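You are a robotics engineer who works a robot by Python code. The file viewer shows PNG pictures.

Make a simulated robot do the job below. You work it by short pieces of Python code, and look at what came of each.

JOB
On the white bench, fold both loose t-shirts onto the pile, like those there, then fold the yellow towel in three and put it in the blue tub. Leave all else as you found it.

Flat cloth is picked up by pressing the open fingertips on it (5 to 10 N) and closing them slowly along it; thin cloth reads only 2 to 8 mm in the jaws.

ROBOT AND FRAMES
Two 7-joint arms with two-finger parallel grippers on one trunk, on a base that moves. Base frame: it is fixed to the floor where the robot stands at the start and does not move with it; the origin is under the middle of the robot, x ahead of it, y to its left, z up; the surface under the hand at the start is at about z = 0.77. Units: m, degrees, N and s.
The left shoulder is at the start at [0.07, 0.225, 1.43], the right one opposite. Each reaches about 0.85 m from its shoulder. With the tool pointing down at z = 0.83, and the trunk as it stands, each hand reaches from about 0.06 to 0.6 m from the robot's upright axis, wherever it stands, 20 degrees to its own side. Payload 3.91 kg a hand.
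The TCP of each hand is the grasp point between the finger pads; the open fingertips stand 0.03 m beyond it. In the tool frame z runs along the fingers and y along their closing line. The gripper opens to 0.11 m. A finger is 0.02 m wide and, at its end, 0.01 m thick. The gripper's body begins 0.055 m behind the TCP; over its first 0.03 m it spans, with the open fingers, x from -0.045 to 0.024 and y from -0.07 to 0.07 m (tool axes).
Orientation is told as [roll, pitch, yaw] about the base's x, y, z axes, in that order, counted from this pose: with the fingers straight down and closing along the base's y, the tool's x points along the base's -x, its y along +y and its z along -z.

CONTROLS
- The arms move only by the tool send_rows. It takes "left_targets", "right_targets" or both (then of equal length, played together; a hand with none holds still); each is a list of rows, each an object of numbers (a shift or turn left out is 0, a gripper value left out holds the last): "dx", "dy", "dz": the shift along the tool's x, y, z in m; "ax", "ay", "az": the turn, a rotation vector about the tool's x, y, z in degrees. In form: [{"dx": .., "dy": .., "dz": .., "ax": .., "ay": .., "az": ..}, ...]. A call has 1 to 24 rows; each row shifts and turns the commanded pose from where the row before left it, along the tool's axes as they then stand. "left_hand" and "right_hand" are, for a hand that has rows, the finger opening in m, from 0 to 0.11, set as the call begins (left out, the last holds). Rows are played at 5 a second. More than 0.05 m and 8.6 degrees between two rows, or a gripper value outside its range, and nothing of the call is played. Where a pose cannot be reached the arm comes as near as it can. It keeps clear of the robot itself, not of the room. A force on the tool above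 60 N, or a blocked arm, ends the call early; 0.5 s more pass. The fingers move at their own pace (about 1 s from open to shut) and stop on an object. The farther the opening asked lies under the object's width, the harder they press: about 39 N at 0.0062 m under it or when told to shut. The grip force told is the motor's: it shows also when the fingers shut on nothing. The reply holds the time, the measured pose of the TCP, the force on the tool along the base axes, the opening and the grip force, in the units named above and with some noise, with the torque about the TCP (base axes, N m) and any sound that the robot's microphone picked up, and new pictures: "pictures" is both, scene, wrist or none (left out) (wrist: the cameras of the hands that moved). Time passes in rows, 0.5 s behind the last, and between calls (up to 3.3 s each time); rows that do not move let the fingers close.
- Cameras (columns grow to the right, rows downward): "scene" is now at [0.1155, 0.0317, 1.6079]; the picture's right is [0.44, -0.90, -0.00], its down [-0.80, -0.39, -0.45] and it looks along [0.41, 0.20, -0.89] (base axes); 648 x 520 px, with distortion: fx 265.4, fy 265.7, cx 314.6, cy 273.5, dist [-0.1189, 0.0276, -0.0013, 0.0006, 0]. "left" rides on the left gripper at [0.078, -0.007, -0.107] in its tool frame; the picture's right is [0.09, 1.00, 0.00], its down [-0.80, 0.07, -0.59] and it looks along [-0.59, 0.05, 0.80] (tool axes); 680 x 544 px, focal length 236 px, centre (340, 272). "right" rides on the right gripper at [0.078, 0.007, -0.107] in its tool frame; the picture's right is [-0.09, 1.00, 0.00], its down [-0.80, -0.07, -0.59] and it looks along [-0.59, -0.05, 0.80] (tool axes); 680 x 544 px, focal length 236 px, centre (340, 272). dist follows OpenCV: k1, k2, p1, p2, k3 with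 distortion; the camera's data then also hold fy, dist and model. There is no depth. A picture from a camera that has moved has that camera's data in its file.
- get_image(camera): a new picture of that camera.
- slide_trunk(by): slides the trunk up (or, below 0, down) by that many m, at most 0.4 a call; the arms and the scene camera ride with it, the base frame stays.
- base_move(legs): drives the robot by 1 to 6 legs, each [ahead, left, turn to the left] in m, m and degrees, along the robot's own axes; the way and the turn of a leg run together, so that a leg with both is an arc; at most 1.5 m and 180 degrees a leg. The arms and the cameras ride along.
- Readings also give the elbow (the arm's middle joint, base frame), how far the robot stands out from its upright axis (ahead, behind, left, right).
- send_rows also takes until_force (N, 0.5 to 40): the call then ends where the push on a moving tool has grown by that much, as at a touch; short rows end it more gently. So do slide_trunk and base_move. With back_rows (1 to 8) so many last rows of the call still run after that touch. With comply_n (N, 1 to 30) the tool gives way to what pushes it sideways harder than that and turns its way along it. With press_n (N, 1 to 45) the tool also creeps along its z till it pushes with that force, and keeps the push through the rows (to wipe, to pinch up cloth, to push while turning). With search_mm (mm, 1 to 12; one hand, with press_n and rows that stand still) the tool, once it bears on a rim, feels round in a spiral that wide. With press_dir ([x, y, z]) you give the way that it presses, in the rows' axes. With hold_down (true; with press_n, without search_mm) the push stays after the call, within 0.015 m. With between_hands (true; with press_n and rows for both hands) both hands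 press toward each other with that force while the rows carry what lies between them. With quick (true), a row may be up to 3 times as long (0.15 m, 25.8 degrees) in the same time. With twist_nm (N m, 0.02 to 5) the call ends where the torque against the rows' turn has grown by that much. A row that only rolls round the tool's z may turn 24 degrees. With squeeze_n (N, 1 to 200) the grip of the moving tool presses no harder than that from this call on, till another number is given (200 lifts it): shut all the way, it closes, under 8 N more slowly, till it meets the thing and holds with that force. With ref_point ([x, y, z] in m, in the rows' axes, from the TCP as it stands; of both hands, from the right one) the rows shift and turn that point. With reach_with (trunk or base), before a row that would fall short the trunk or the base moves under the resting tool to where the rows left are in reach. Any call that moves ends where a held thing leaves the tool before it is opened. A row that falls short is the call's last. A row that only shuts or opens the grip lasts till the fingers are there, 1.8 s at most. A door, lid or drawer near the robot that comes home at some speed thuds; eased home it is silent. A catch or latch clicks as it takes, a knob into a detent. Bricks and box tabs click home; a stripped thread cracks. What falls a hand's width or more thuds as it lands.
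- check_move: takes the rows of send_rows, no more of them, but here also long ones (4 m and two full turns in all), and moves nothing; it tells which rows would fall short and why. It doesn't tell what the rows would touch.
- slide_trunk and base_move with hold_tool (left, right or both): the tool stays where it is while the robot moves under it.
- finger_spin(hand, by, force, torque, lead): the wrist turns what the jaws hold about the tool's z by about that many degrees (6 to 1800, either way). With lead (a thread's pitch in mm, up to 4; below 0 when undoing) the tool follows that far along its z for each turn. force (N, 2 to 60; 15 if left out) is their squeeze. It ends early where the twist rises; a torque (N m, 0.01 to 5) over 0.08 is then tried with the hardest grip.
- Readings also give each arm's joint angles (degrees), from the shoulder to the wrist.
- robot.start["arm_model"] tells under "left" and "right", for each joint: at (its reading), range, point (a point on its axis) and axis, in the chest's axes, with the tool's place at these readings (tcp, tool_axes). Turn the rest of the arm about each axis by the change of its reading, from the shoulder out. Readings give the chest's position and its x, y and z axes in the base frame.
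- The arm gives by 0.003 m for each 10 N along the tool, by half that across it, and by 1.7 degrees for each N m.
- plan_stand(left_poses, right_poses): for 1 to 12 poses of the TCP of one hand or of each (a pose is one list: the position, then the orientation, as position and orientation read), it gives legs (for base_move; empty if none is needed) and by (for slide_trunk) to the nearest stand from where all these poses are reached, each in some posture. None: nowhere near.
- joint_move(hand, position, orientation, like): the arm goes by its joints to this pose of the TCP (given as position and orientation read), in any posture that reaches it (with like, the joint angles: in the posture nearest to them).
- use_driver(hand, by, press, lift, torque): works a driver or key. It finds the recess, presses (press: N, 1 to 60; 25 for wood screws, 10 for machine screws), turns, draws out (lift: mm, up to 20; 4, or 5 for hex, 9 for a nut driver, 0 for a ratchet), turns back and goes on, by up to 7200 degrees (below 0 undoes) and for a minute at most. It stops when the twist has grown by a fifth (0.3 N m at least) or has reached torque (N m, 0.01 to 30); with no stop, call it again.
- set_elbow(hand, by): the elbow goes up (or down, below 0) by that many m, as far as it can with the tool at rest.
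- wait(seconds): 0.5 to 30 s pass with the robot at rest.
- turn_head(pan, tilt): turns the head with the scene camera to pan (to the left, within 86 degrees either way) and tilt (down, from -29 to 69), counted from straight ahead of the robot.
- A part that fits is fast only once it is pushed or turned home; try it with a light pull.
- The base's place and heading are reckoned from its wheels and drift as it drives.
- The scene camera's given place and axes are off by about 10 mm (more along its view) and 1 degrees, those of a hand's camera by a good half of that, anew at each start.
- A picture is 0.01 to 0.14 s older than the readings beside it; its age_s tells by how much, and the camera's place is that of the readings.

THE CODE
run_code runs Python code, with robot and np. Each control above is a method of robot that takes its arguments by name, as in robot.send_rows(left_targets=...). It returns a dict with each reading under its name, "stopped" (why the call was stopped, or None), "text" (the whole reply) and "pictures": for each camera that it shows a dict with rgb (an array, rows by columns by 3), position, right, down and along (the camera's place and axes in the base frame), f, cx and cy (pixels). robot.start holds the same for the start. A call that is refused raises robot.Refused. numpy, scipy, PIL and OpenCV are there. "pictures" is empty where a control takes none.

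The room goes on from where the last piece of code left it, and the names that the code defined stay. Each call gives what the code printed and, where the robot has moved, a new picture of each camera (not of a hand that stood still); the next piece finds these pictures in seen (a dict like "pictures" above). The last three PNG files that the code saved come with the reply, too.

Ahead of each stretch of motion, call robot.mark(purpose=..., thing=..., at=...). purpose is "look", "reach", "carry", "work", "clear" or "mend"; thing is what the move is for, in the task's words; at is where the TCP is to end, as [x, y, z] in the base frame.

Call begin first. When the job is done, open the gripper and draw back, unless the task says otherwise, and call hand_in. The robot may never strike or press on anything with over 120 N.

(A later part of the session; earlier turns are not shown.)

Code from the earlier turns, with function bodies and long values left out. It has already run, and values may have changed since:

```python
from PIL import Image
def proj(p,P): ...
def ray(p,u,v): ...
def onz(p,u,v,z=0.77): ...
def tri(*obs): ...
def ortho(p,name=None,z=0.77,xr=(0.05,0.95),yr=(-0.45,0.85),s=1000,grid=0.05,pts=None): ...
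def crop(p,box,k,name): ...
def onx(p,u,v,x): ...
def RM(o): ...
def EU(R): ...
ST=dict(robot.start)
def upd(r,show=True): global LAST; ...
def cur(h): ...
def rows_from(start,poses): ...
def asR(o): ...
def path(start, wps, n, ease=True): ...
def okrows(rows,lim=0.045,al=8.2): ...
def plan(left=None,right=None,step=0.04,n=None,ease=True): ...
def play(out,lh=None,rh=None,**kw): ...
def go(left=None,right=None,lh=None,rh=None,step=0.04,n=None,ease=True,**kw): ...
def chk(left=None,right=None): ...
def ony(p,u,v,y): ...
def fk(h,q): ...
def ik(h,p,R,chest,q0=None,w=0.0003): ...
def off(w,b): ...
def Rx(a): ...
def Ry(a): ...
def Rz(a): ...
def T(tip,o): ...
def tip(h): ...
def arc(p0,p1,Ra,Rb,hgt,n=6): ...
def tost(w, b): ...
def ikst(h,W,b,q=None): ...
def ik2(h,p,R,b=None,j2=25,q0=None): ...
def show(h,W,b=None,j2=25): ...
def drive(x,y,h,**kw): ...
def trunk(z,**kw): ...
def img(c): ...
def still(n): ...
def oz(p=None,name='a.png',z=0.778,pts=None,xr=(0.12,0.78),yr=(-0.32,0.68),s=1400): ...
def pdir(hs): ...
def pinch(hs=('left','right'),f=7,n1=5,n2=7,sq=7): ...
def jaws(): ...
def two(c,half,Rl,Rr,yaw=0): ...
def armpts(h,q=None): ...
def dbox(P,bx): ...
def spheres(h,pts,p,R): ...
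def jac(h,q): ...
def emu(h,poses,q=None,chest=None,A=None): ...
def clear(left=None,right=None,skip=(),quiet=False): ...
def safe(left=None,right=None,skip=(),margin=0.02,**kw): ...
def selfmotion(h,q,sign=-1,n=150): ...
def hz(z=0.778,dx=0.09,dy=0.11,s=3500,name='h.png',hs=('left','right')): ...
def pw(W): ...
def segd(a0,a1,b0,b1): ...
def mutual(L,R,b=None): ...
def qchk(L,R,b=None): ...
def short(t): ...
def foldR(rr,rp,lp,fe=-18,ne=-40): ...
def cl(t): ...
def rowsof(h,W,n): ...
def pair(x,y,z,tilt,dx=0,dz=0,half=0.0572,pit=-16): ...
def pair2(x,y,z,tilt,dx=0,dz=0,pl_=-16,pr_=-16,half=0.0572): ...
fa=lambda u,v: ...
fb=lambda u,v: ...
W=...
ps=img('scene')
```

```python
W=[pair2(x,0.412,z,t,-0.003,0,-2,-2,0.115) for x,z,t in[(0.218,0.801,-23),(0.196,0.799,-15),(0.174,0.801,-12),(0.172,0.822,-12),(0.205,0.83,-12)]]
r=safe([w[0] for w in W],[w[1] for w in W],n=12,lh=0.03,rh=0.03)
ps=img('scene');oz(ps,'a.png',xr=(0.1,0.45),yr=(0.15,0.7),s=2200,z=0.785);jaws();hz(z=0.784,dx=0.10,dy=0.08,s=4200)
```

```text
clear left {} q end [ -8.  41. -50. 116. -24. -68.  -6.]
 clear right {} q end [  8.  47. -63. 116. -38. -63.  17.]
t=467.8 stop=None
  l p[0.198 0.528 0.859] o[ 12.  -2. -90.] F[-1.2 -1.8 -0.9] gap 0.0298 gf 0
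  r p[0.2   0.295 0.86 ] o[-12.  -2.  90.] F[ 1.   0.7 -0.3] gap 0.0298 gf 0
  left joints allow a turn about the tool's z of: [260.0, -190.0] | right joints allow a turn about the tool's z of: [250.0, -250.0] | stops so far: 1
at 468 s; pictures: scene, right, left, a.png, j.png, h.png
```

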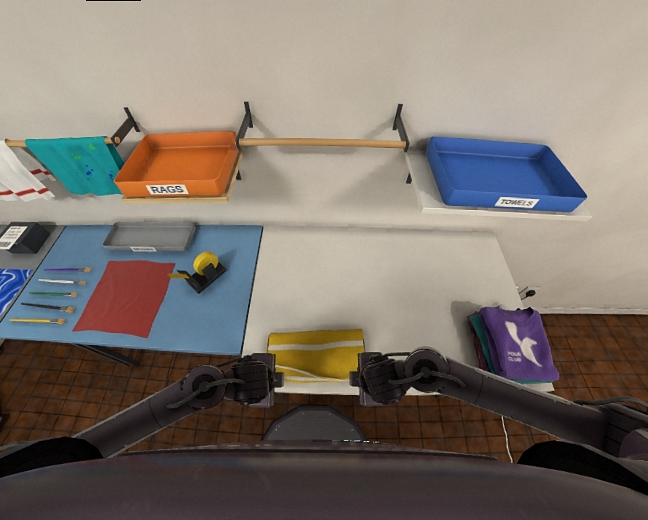

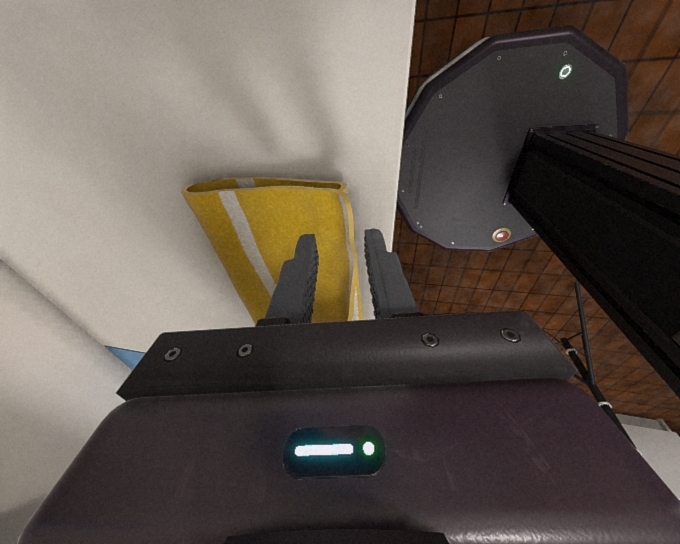

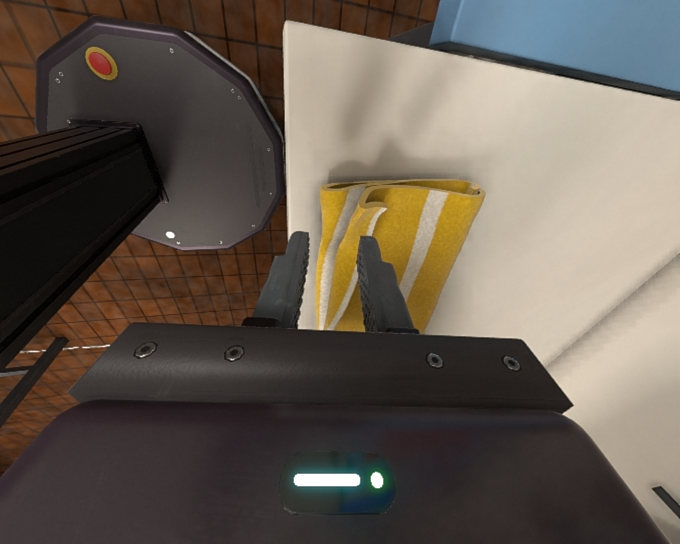

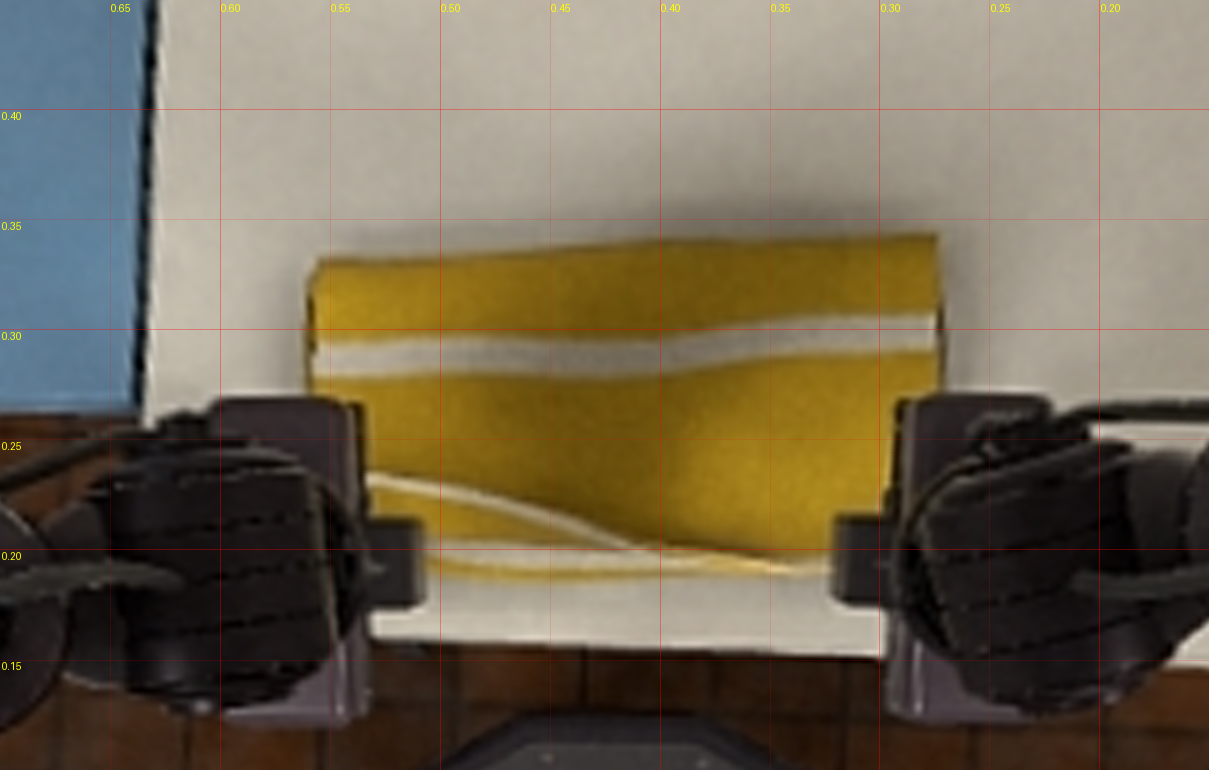

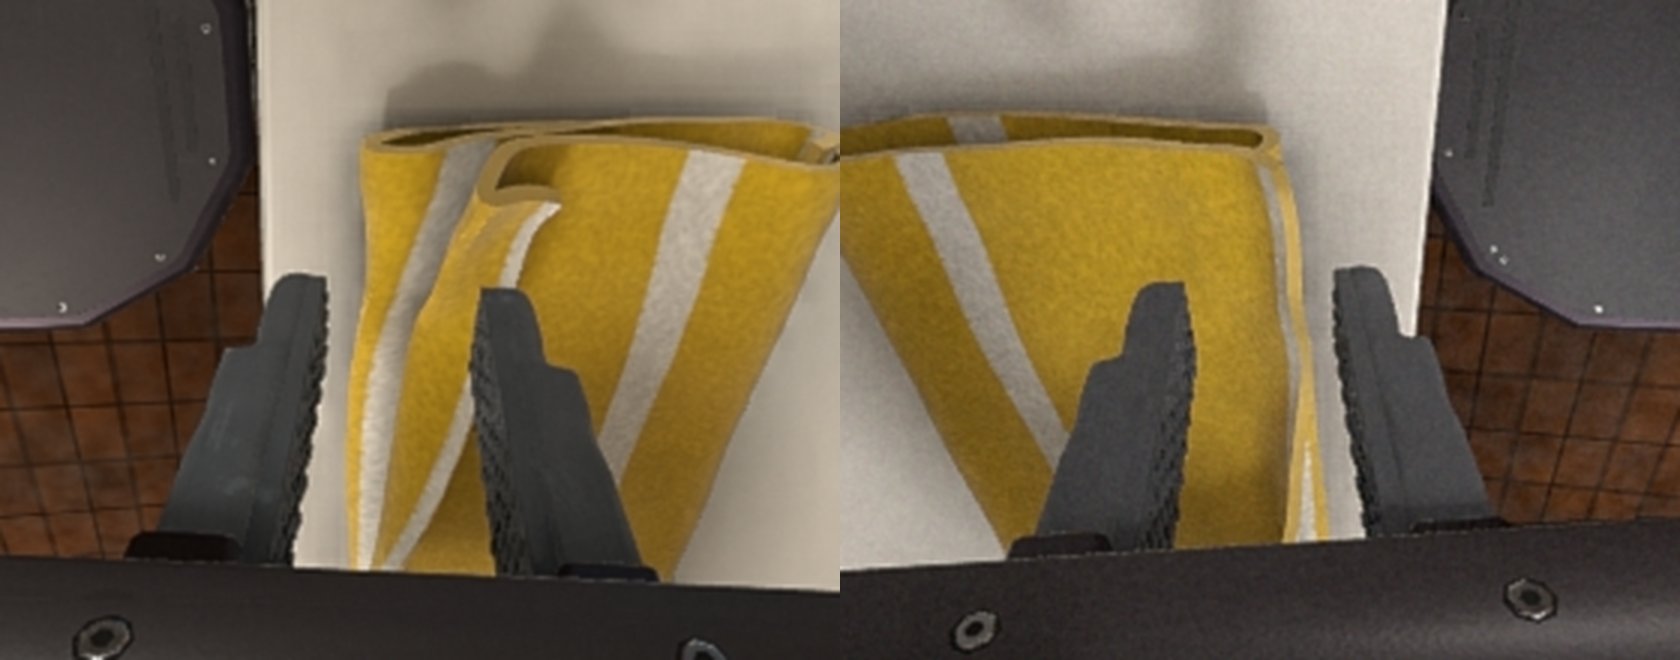

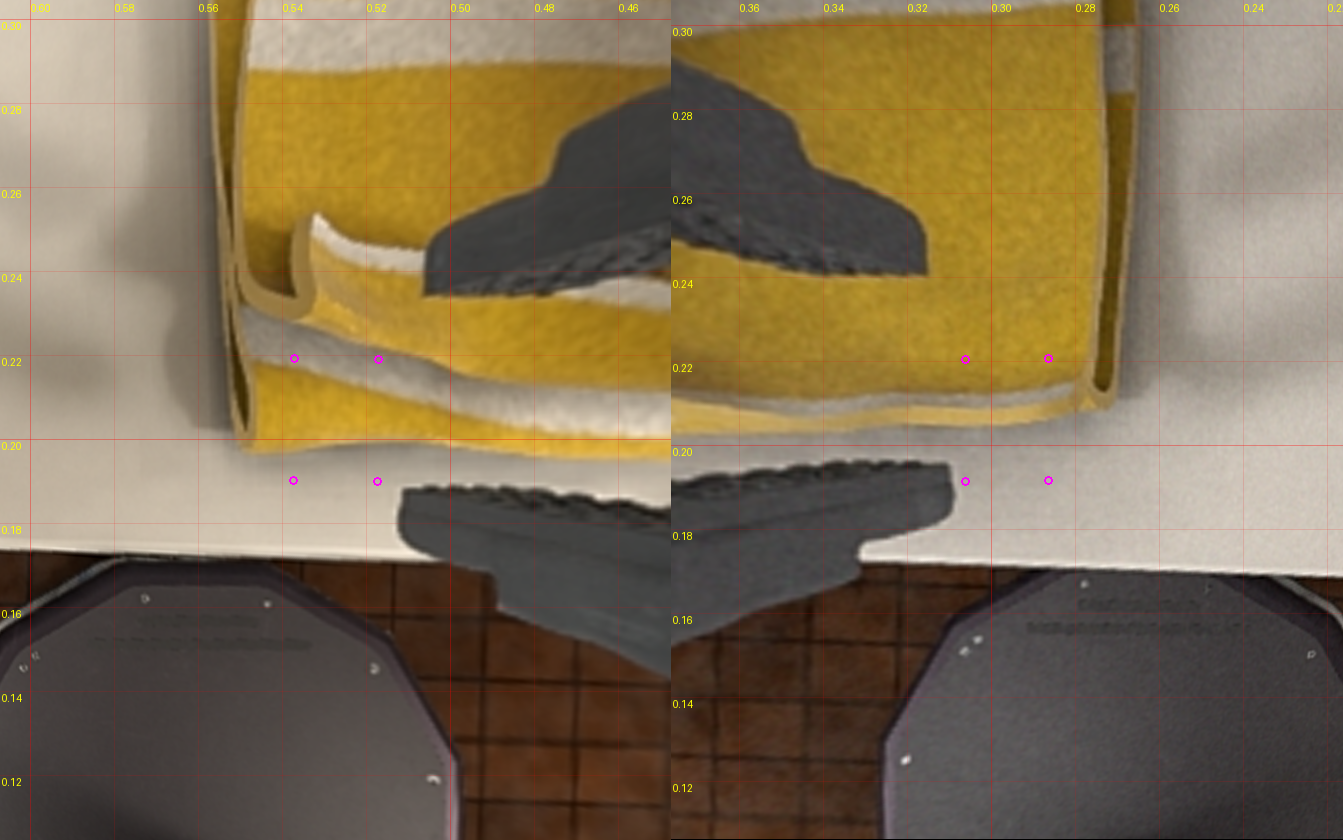

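```python
robot.mark(purpose='mend',thing='yellow towel: flatten the curled hem',at=[0.175,0.527,0.82])
V=lambda t:Ry(t)@RM([0,-2,-90])
r=safe([T([0.227,0.526,0.815],V(-2)),T([0.229,0.526,0.795],V(2)),T([0.226,0.526,0.788],V(2))],None,n=5,lh=0.072)
r=safe([T([0.20,0.526,0.788],V(2)),T([0.176,0.526,0.789],V(2)),T([0.168,0.526,0.80],V(0)),T([0.18,0.526,0.822],V(-6)),T([0.215,0.527,0.826],V(-11))],None,n=12,lh=0.072)
ps=img('scene');oz(ps,'a.png',xr=(0.1,0.45),yr=(0.15,0.7),s=2200,z=0.785);jaws();hz(z=0.784,dx=0.10,dy=0.08,s=4200)
```

```text
clear left {} q end [-12.  14. -21.  97. -54. -76. -13.]
t=469.3 stop=None
  l p[0.226 0.527 0.818] o[ -2.  -2. -90.] F[-0.9 -1.3  0.9] gap 0.0725 gf 0
  r p[0.2   0.295 0.86 ] o[-12.  -2.  90.] F[ 1.   1.  -0.4] gap 0.0298 gf 0
  left joints allow a turn about the tool's z of: [250.0, -230.0] | stops so far: 1
 clear left {} q end [ -9.  37. -44. 114. -30. -69.  -6.]
t=472.1 stop=None
  l p[0.21  0.528 0.856] o[ 11.  -2. -90.] F[-1.2 -1.4  0.1] gap 0.0724 gf 0
  r p[0.2   0.295 0.86 ] o[-12.  -2.  90.] F[ 1.1  1.  -0.3] gap 0.0298 gf 0
  left joints allow a turn about the tool's z of: [260.0, -200.0] | stops so far: 1
at 472 s; pictures: scene, left, a.png, j.png, h.png
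```

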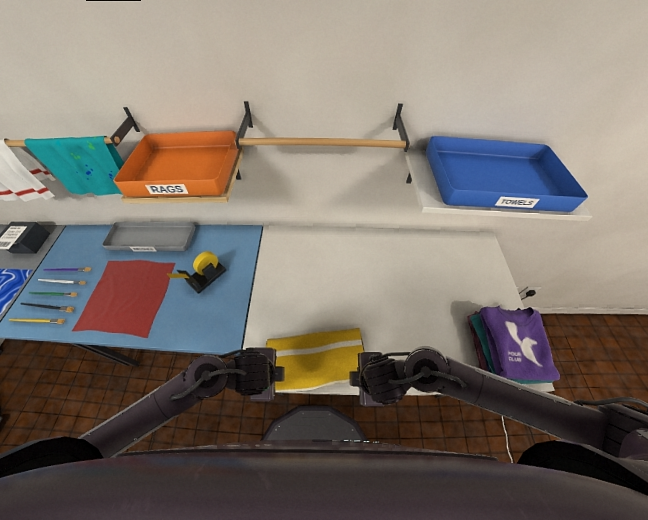

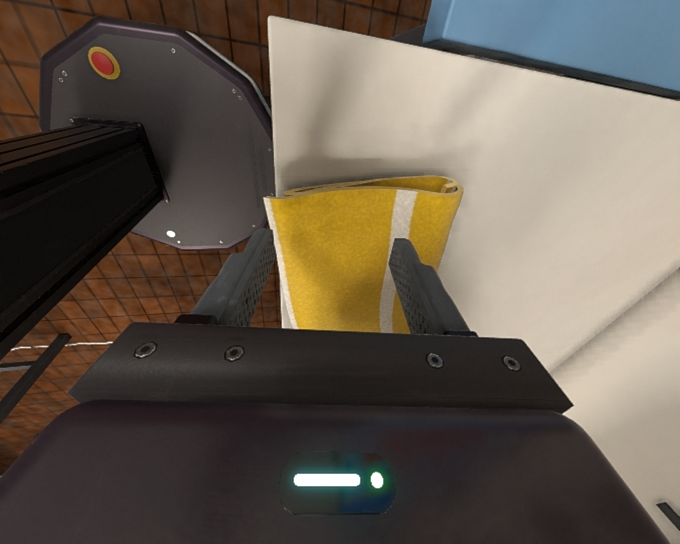

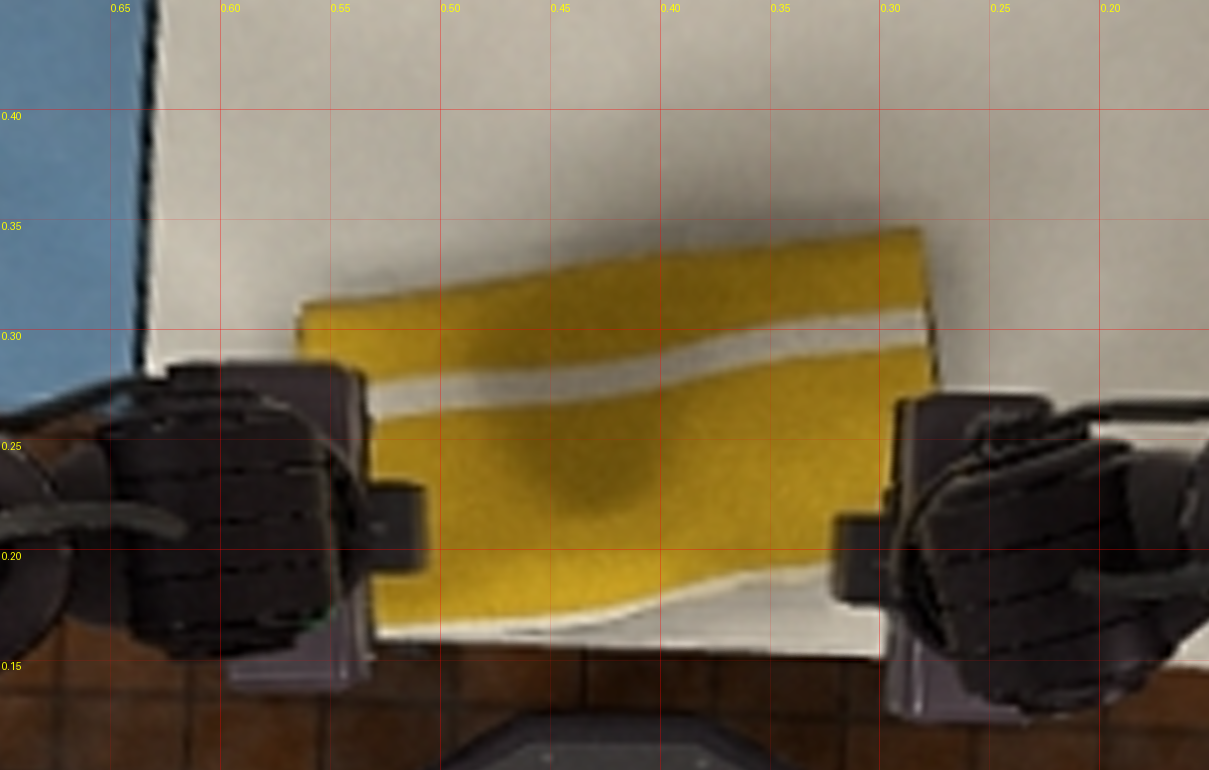

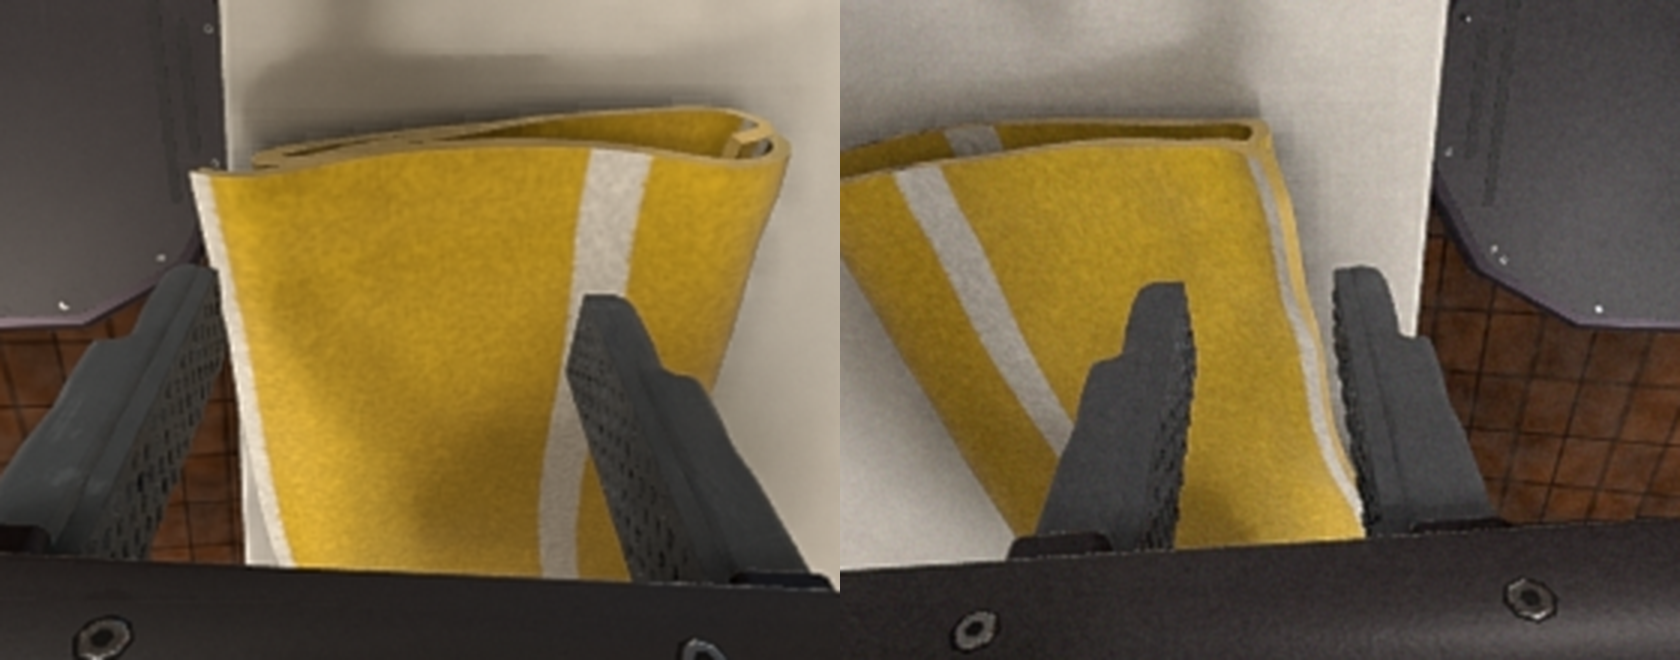

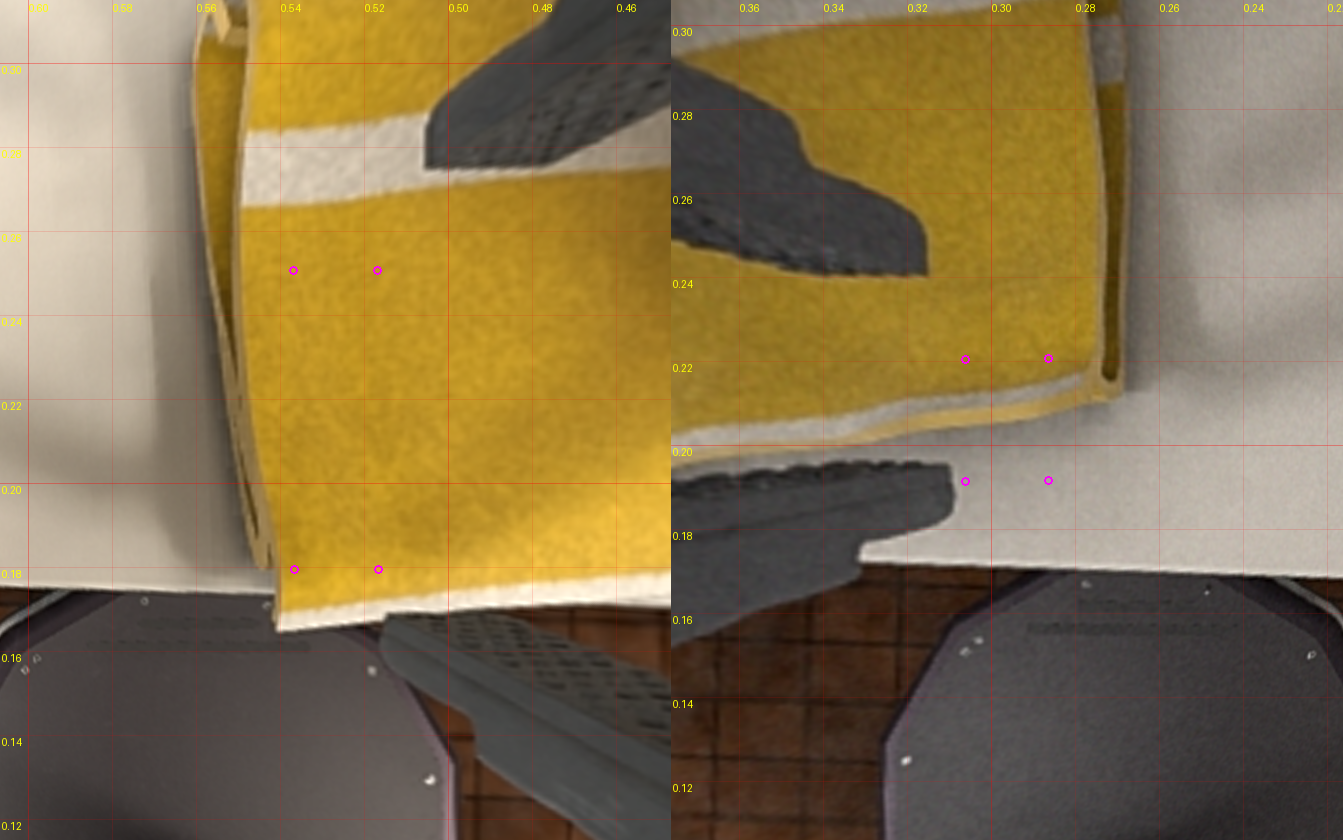

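```python
robot.mark(purpose='reach',thing='folded yellow towel, near edge',at=[0.212,0.409,0.812])
VR=lambda t:Ry(t)@RM([0,-2,90])
L=[T([0.188,0.522,0.812],V(-12)),T([0.182,0.521,0.792],V(-12)),T([0.187,0.521,0.7845],V(-12)),T([0.213,0.521,0.784],V(-12))]
R=[T([0.222,0.296,0.815],VR(-12)),T([0.226,0.297,0.80],VR(-12)),T([0.226,0.297,0.784],VR(-12))]
r=safe(L,R,n=12,lh=0.048,rh=0.048)
jaws();hz(z=0.784,dx=0.10,dy=0.08,s=4200)
```

```text
clear left {} q end [ -2.  39. -58. 106. -18. -63.  -8.]
 clear right {} q end [ 12.  44. -69. 105. -29. -58.  10.]
t=474.9 stop=None
  l p[0.208 0.522 0.812] o[ 12.  -2. -90.] F[-0.6 -1.8 -0.9] gap 0.0478 gf 0
  r p[0.22  0.296 0.813] o[-12.  -2.  90.] F[ 0.8 -0.1  2.6] gap 0.0478 gf 0
  left joints allow a turn about the tool's z of: [250.0, -170.0] | right joints allow a turn about the tool's z of: [220.0, -250.0] | stops so far: 1
at 475 s; pictures: scene, right, left, j.png, h.png
```

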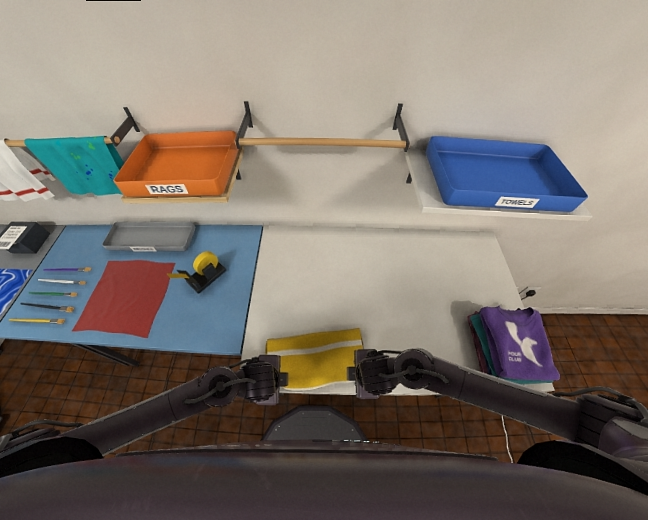

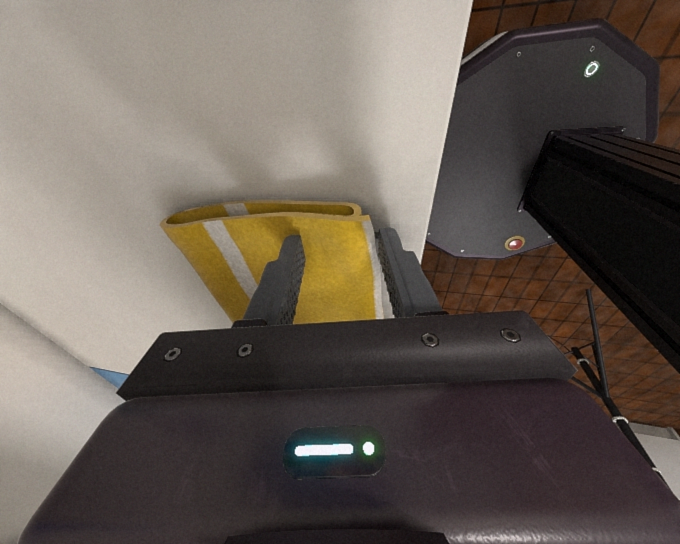

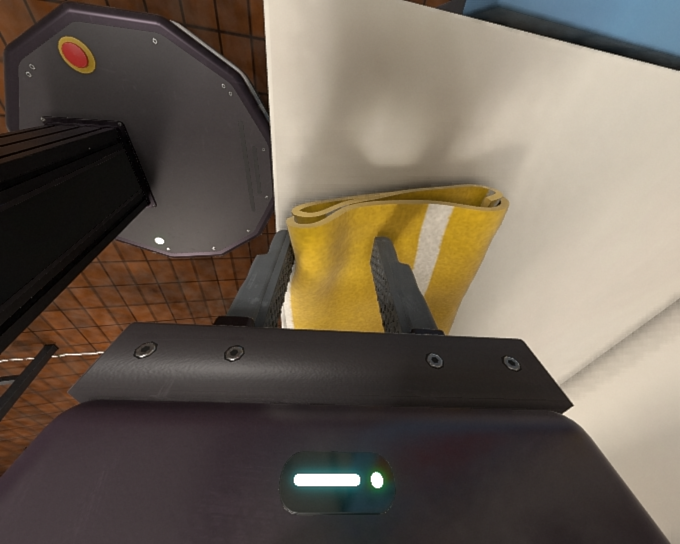

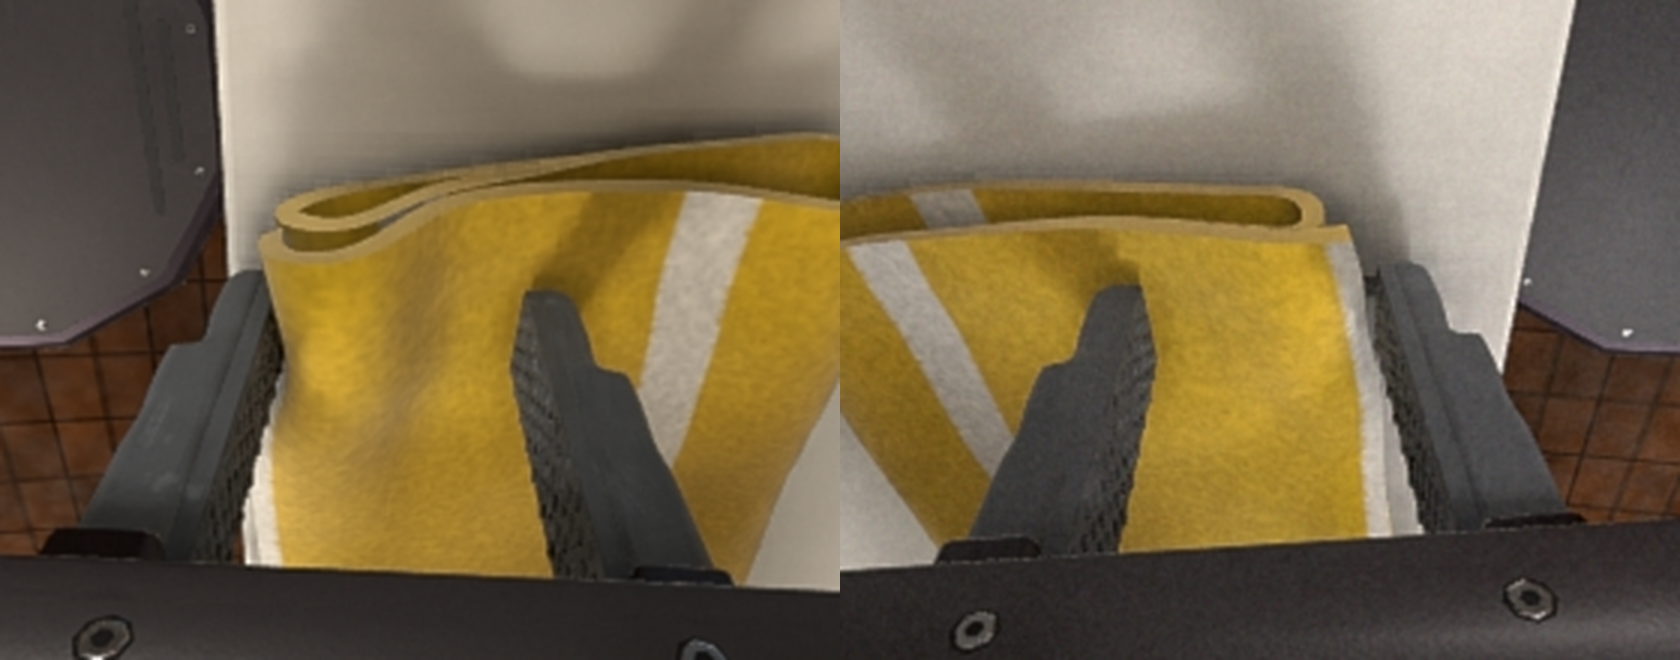

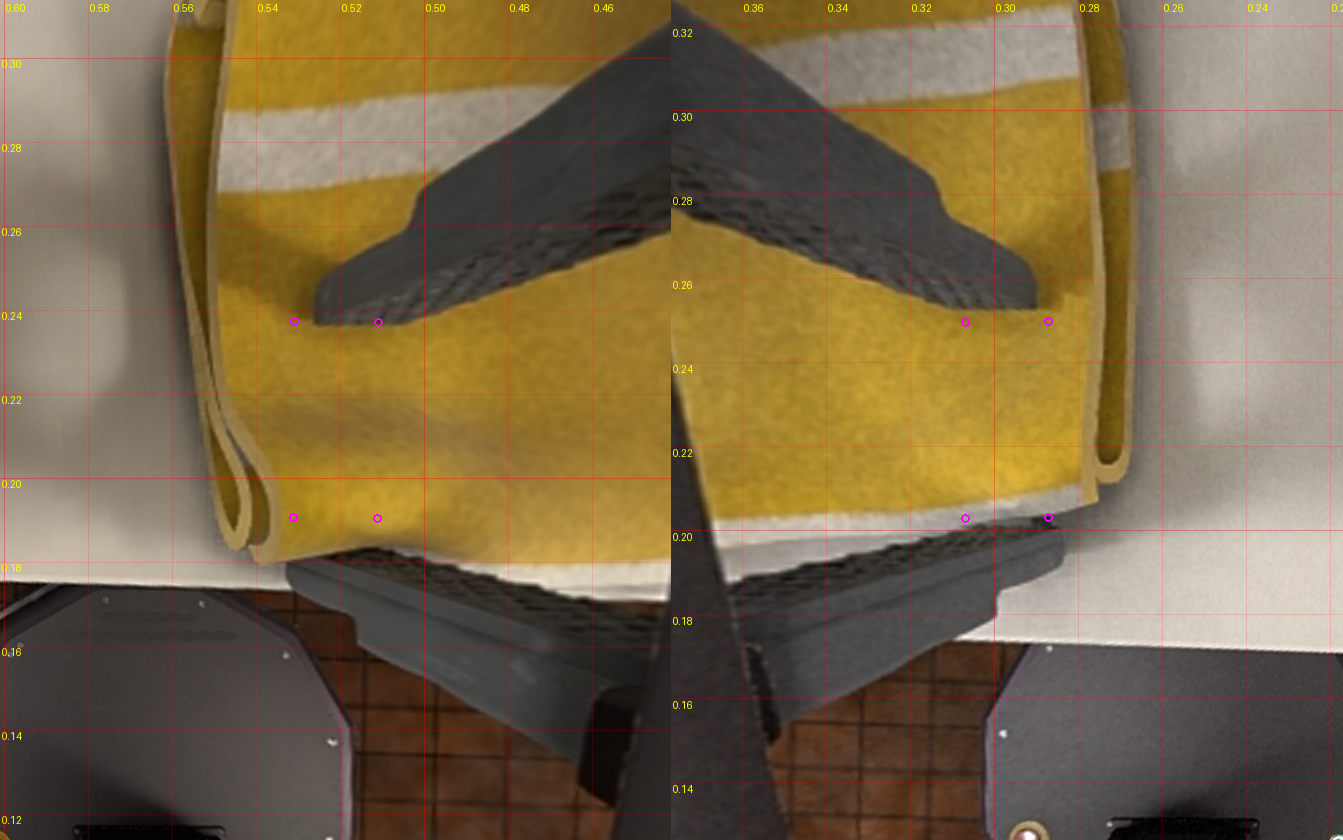

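```python
pinch(n1=4,n2=7,sq=7.5)
upd(robot.send_rows(left_targets=still(3),right_targets=still(3),left_hand=0.0,right_hand=0.0,squeeze_n=30,press_n=5,press_dir=pdir(('left','right'))))
jaws();print(tip('left'),tip('right'))
```

```text
t=475.9 stop=None
  l p[0.209 0.522 0.807] o[ 12.  -2. -90.] F[-2.3  0.2  7.8] gap 0.0477 gf 0
  r p[0.22  0.296 0.81 ] o[-12.  -2.  90.] F[0.1 0.3 3.1] gap 0.0478 gf 0
  left joints allow a turn about the tool's z of: [250.0, -170.0] | right joints allow a turn about the tool's z of: [220.0, -250.0] | stops so far: 1
  tips [array([0.215, 0.521, 0.777]), array([0.226, 0.297, 0.781])]
t=480.3 stop=None
  l p[0.211 0.521 0.806] o[ 13.  -2. -90.] F[ 0.9 -2.   7.7] gap 0.0153 gf 6
  r p[0.223 0.297 0.806] o[-12.  -2.  90.] F[1.6 0.5 7.4] gap 0.0191 gf 6
  left joints allow a turn about the tool's z of: [250.0, -170.0] | right joints allow a turn about the tool's z of: [220.0, -240.0] | stops so far: 1
  tips [array([0.217, 0.52 , 0.777]), array([0.229, 0.298, 0.777])]
t=481.5 stop=None
  l p[0.21  0.521 0.807] o[ 13.  -2. -90.] F[ 1.2 -3.3  5.5] gap 0.0104 gf 28
  r p[0.223 0.297 0.808] o[-12.  -2.  90.] F[1.9 1.7 6.7] gap 0.0133 gf 26
  left joints allow a turn about the tool's z of: [250.0, -170.0] | right joints allow a turn about the tool's z of: [220.0, -240.0] | stops so far: 1
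[0.217 0.52  0.778] [0.229 0.298 0.778]
at 482 s; pictures: scene, right, left, j.png
```

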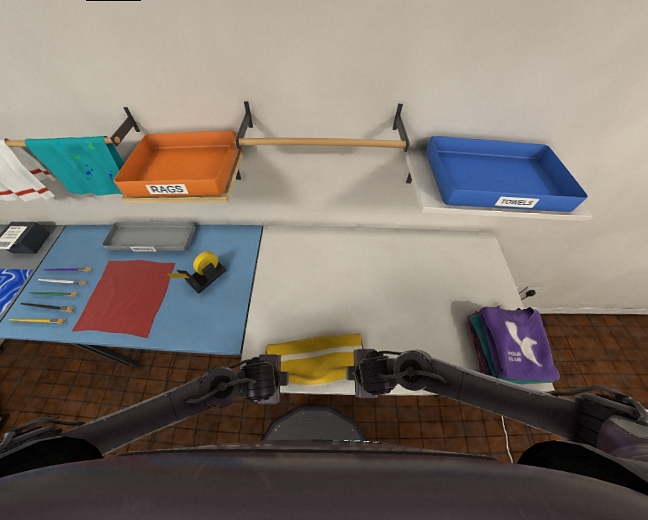

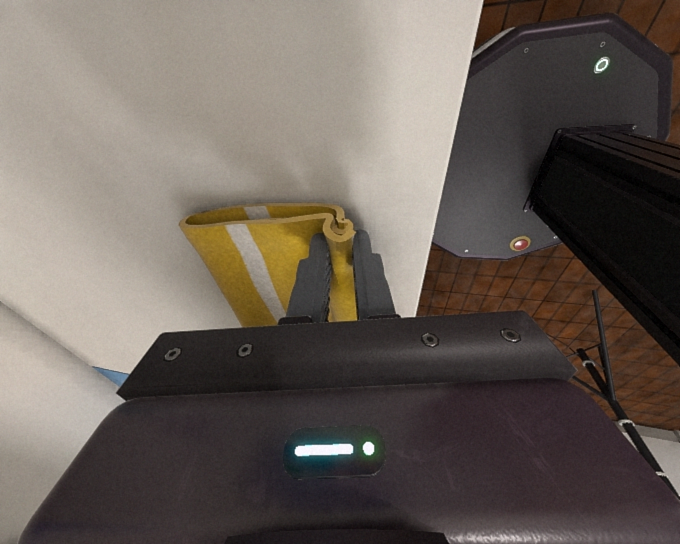

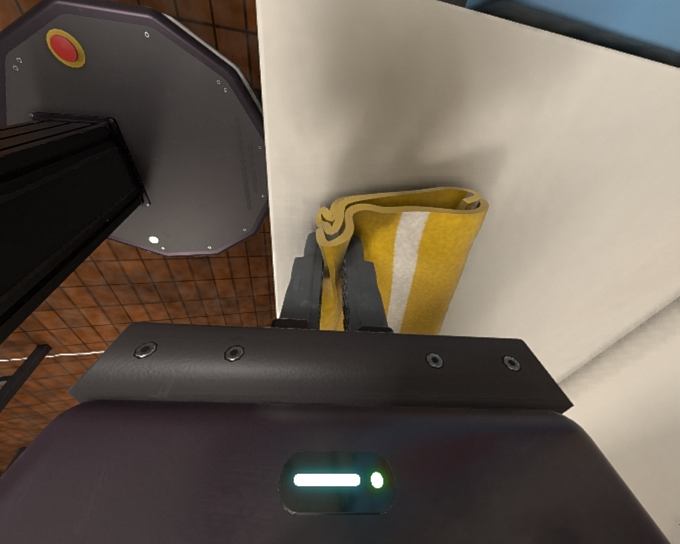

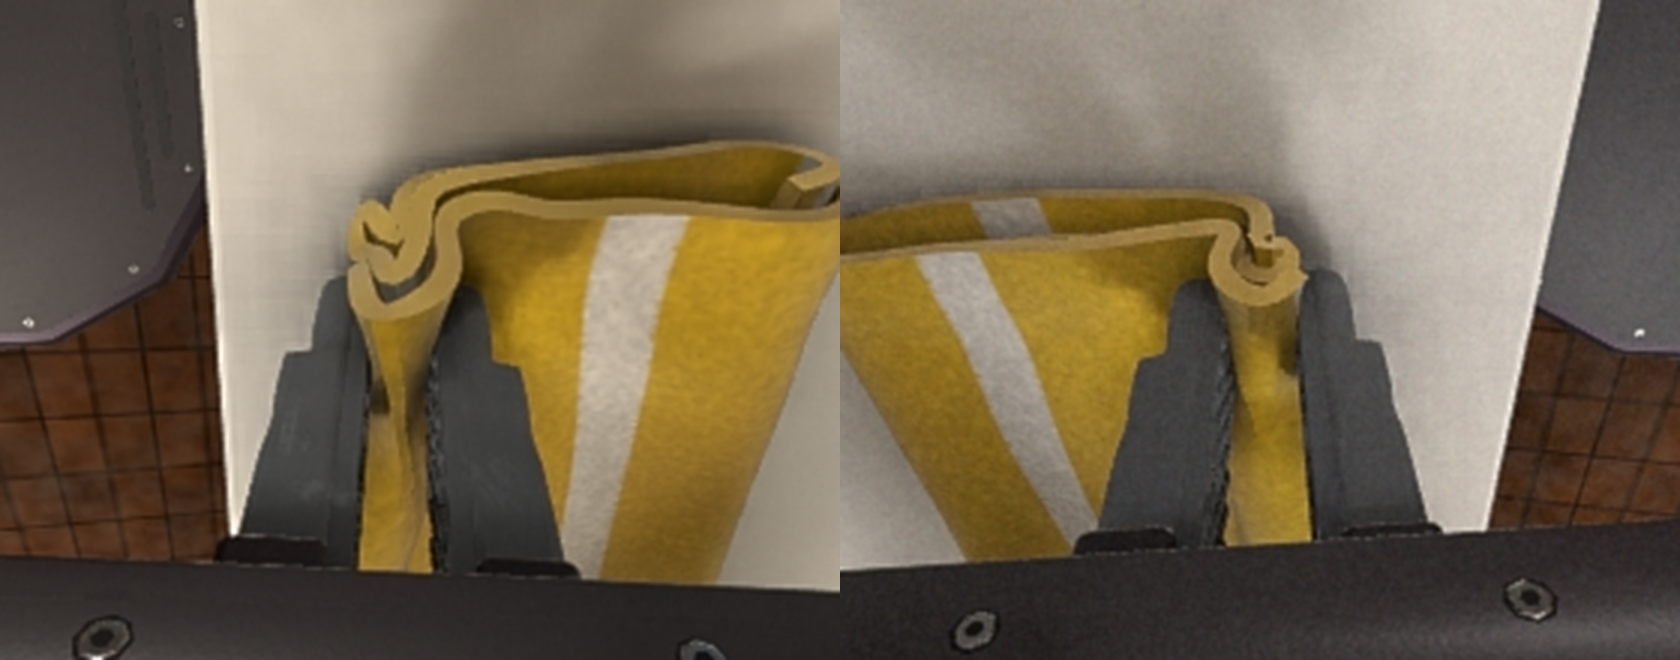

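```python
WL=[pair2(x,0.409,z,t,dx,0,-2,-2,0.1115) for x,z,t,dx in[(0.226,0.83,-16,-0.009),(0.26,0.93,-27,-0.003),(0.34,1.08,-38,0),(0.43,1.20,-44,0),(0.46,1.25,-45,0)]]
print(cl(qchk([w[0] for w in WL],[w[1] for w in WL])));print(clear([w[0] for w in WL],[w[1] for w in WL]))
WT=[pair2(x,-0.065,z,t,0,0,-2,-2,0.1115) for x,z,t in[(0.48,1.315,-45),(0.60,1.31,-40),(0.675,1.275,-34),(0.665,1.235,-30),(0.625,1.19,-24),(0.597,1.152,-16)]]
for bx in(-0.04,-0.08):
    print(cl(qchk([w[0] for w in WT],[w[1] for w in WT],(bx,-0.065,0,1.44))))
show('left',[w[0] for w in WT],(-0.04,-0.065,0,1.44),j2=25)
```

```text
every row is in reach
 clear left {} q end [  24.    5.  -22.  129.   -5. -107.  -63.]
 clear right {} q end [  21.  -13.   -6.  129.  -39. -109.  -53.]
0.111
every row is in reach
every row is in reach
l [  32.   20.  -36.  130.   31. -109.  -80.] 0.0 elbow [0.195 0.25  1.208] wrist [0.325 0.054 1.47 ]
l [  44.    6.  -31.  100.   45. -103. -104.] 0.0 elbow [0.25  0.183 1.239] wrist [0.459 0.054 1.478]
l [ 48.  -5. -12.  79.   2. -94. -79.] 0.0 elbow [0.263 0.13  1.256] wrist [0.552 0.054 1.457]
l [ 45.  -5. -11.  78.   2. -94. -79.] 0.0 elbow [0.253 0.129 1.244] wrist [0.555 0.054 1.425]
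l [ 39.  -4. -17.  83.  21. -98. -93.] 0.0 elbow [0.232 0.134 1.221] wrist [0.536 0.054 1.391]
l [  38.   -3.  -20.   80.   32. -103. -102.] 0.0 elbow [0.228 0.138 1.217] wrist [0.536 0.054 1.363]
at 482 s; pictures: scene
```

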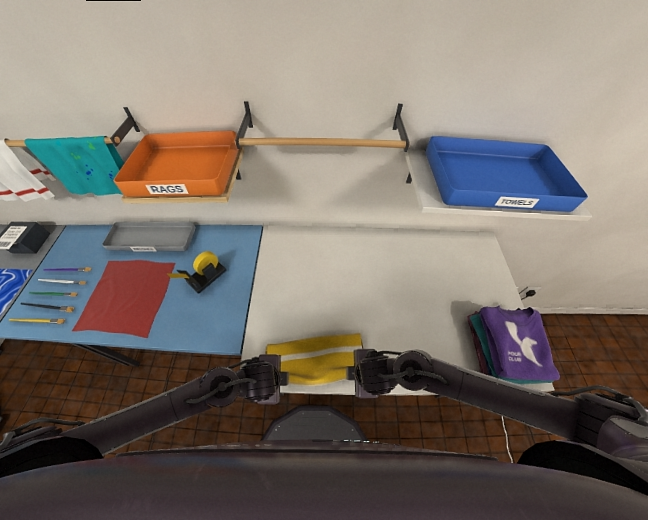

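```python
robot.mark(purpose='carry',thing='folded yellow towel to the blue tub',at=[0.59,-0.065,1.18])
r=safe([w[0] for w in WL],[w[1] for w in WL],n=20,lh=0.0,rh=0.0,squeeze_n=30)
if min(ST['left_finger_gap'],ST['right_finger_gap'])>0.005 and not r['stopped']:
    trunk(1.44)
    drive(-0.07,-0.052,0)
print(tip('left'),tip('right'))
ps=img('scene');crop(ps,(170,70,470,290),4.5,'s.png')
```

```text
clear left {} q end [  24.    5.  -22.  129.   -5. -107.  -63.]
 clear right {} q end [  21.  -13.   -6.  129.  -39. -109.  -53.]
t=486.3 stop=None
  l p[0.44  0.519 1.267] o[ 45.  -1. -92.] F[ 0.9 -0.2 -0.7] gap 0.0097 gf 26
  r p[0.44  0.298 1.267] o[-45.  -1.  92.] F[ 1.1  0.1 -0.6] gap 0.0101 gf 32
  left joints allow a turn about the tool's z of: [100.0, -20.0] | right joints allow a turn about the tool's z of: [30.0, 0.0] | stops so far: 1
t=487.8 stop=None
  l p[0.441 0.519 1.328] o[ 45.  -1. -92.] F[ 1.8 -1.2  1.4] gap 0.0097 gf 25
  r p[0.44  0.297 1.328] o[-44.  -1.  92.] F[ 0.4 -0.3  0.2] gap 0.0101 gf 32
  stops so far: 1
  chest [-0.0634, 0.4204, 1.4402]
t=491.5 stop=None
  l p[0.438 0.033 1.329] o[ 44.  -1. -91.] F[ 1.2 -0.5 -0.3] gap 0.0097 gf 25
  r p[ 0.44  -0.189  1.328] o[-44.  -1.  92.] F[-0.4 -0.8  0.5] gap 0.0101 gf 32
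  stops so far: 1
  base [-0.072, -0.0639, 0.1] chest [-0.0646, -0.0722, 1.4402]
[0.459 0.032 1.307] [ 0.461 -0.188  1.307]
at 492 s; pictures: scene, right, left, s.png
```

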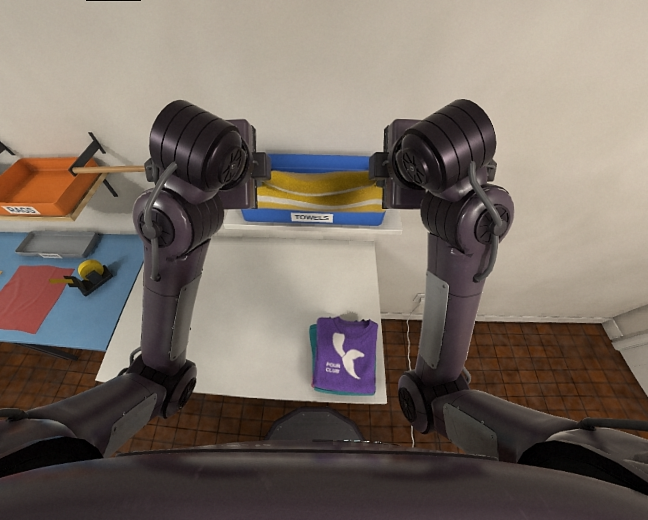

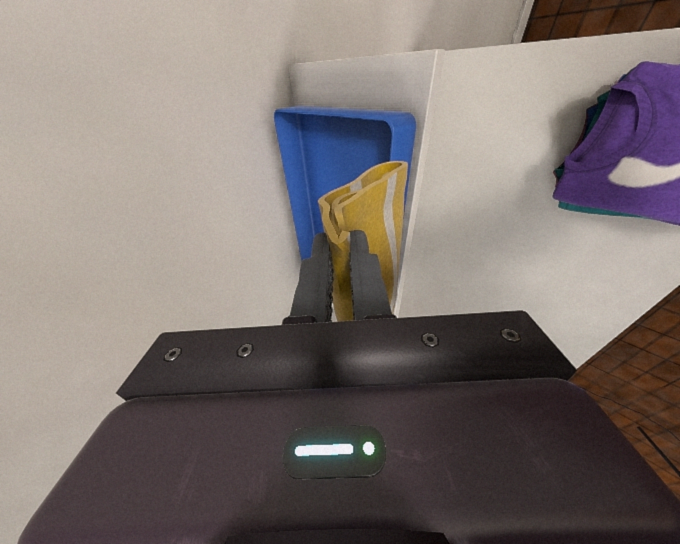

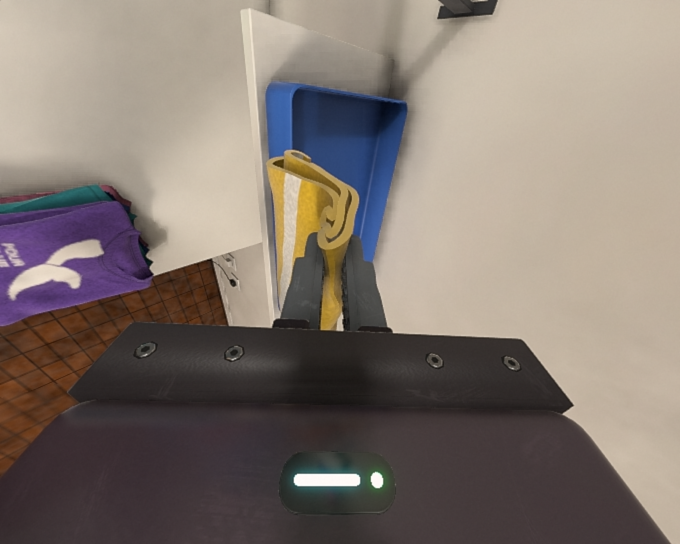

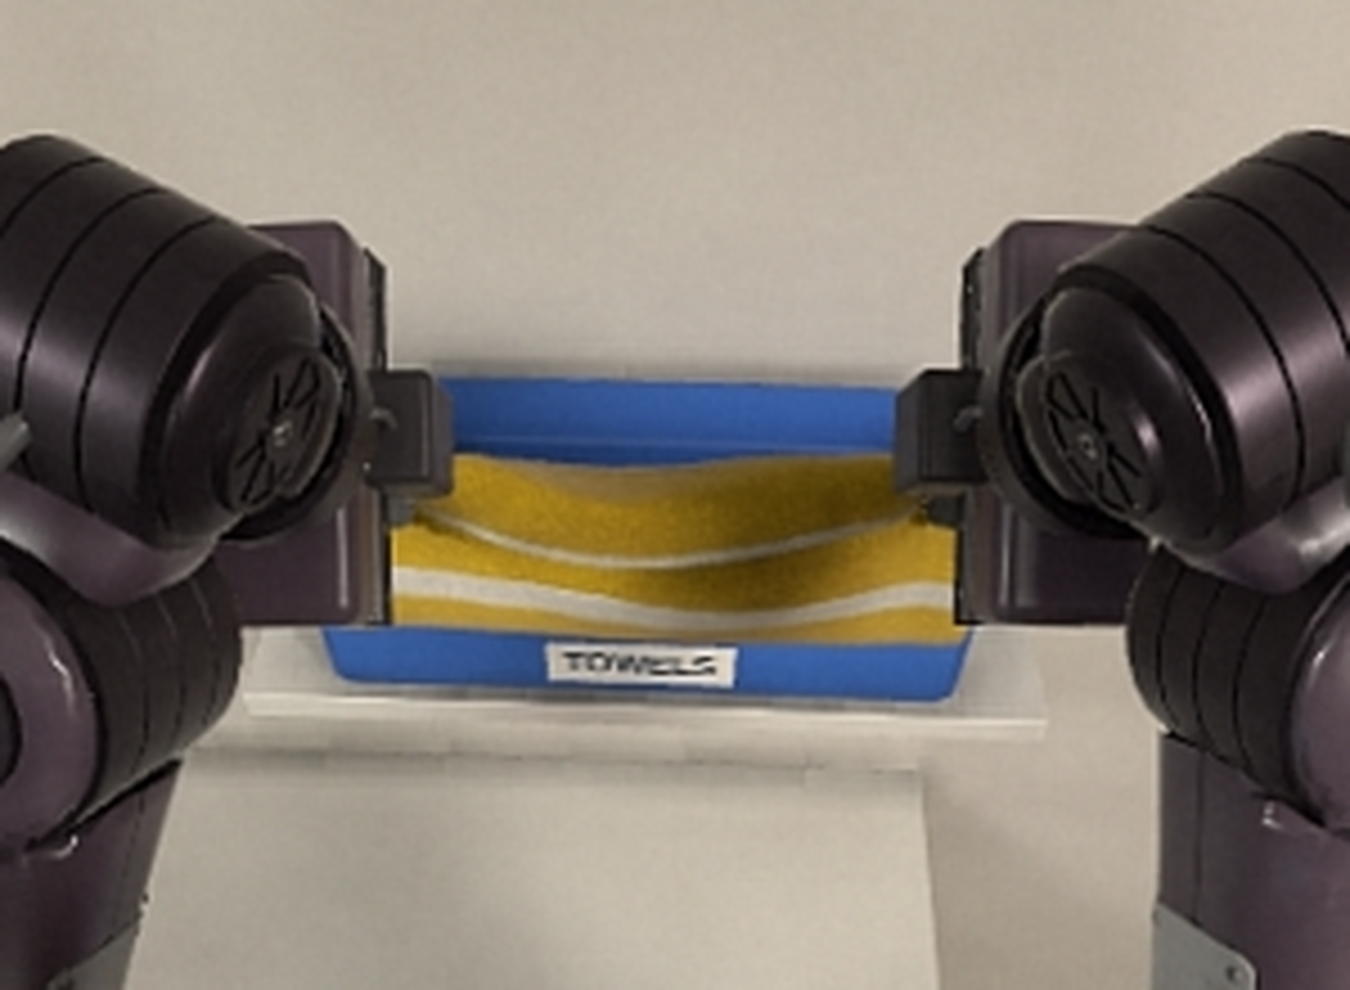

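```python
pl=img('left');pr=img('right');ps=img('scene');TB=(pl,pr,ps)
o=Image.new('RGB',(1700,1100))
o.paste(Image.fromarray(pl['rgb']).crop((240,0,425,240)).resize((833,1080),Image.LANCZOS),(0,0));o.paste(Image.fromarray(pr['rgb']).crop((265,30,450,270)).resize((833,1080),Image.LANCZOS),(850,0));o.save('h.png')
print('shelf FL',tri((pl,250,9),(ps,170+244/4.5-.5,70+700/4.5-.5)),'shelf FR',tri((pr,438,50),(ps,170+1047/4.5-.5,70+720/4.5-.5)))
```

```text
shelf FL (array([0.505, 0.159, 1.135]), [0.0009, 0.0009]) shelf FR (array([ 0.503, -0.285,  1.124]), [0.0008, 0.0008])
at 492 s; pictures: h.png
```

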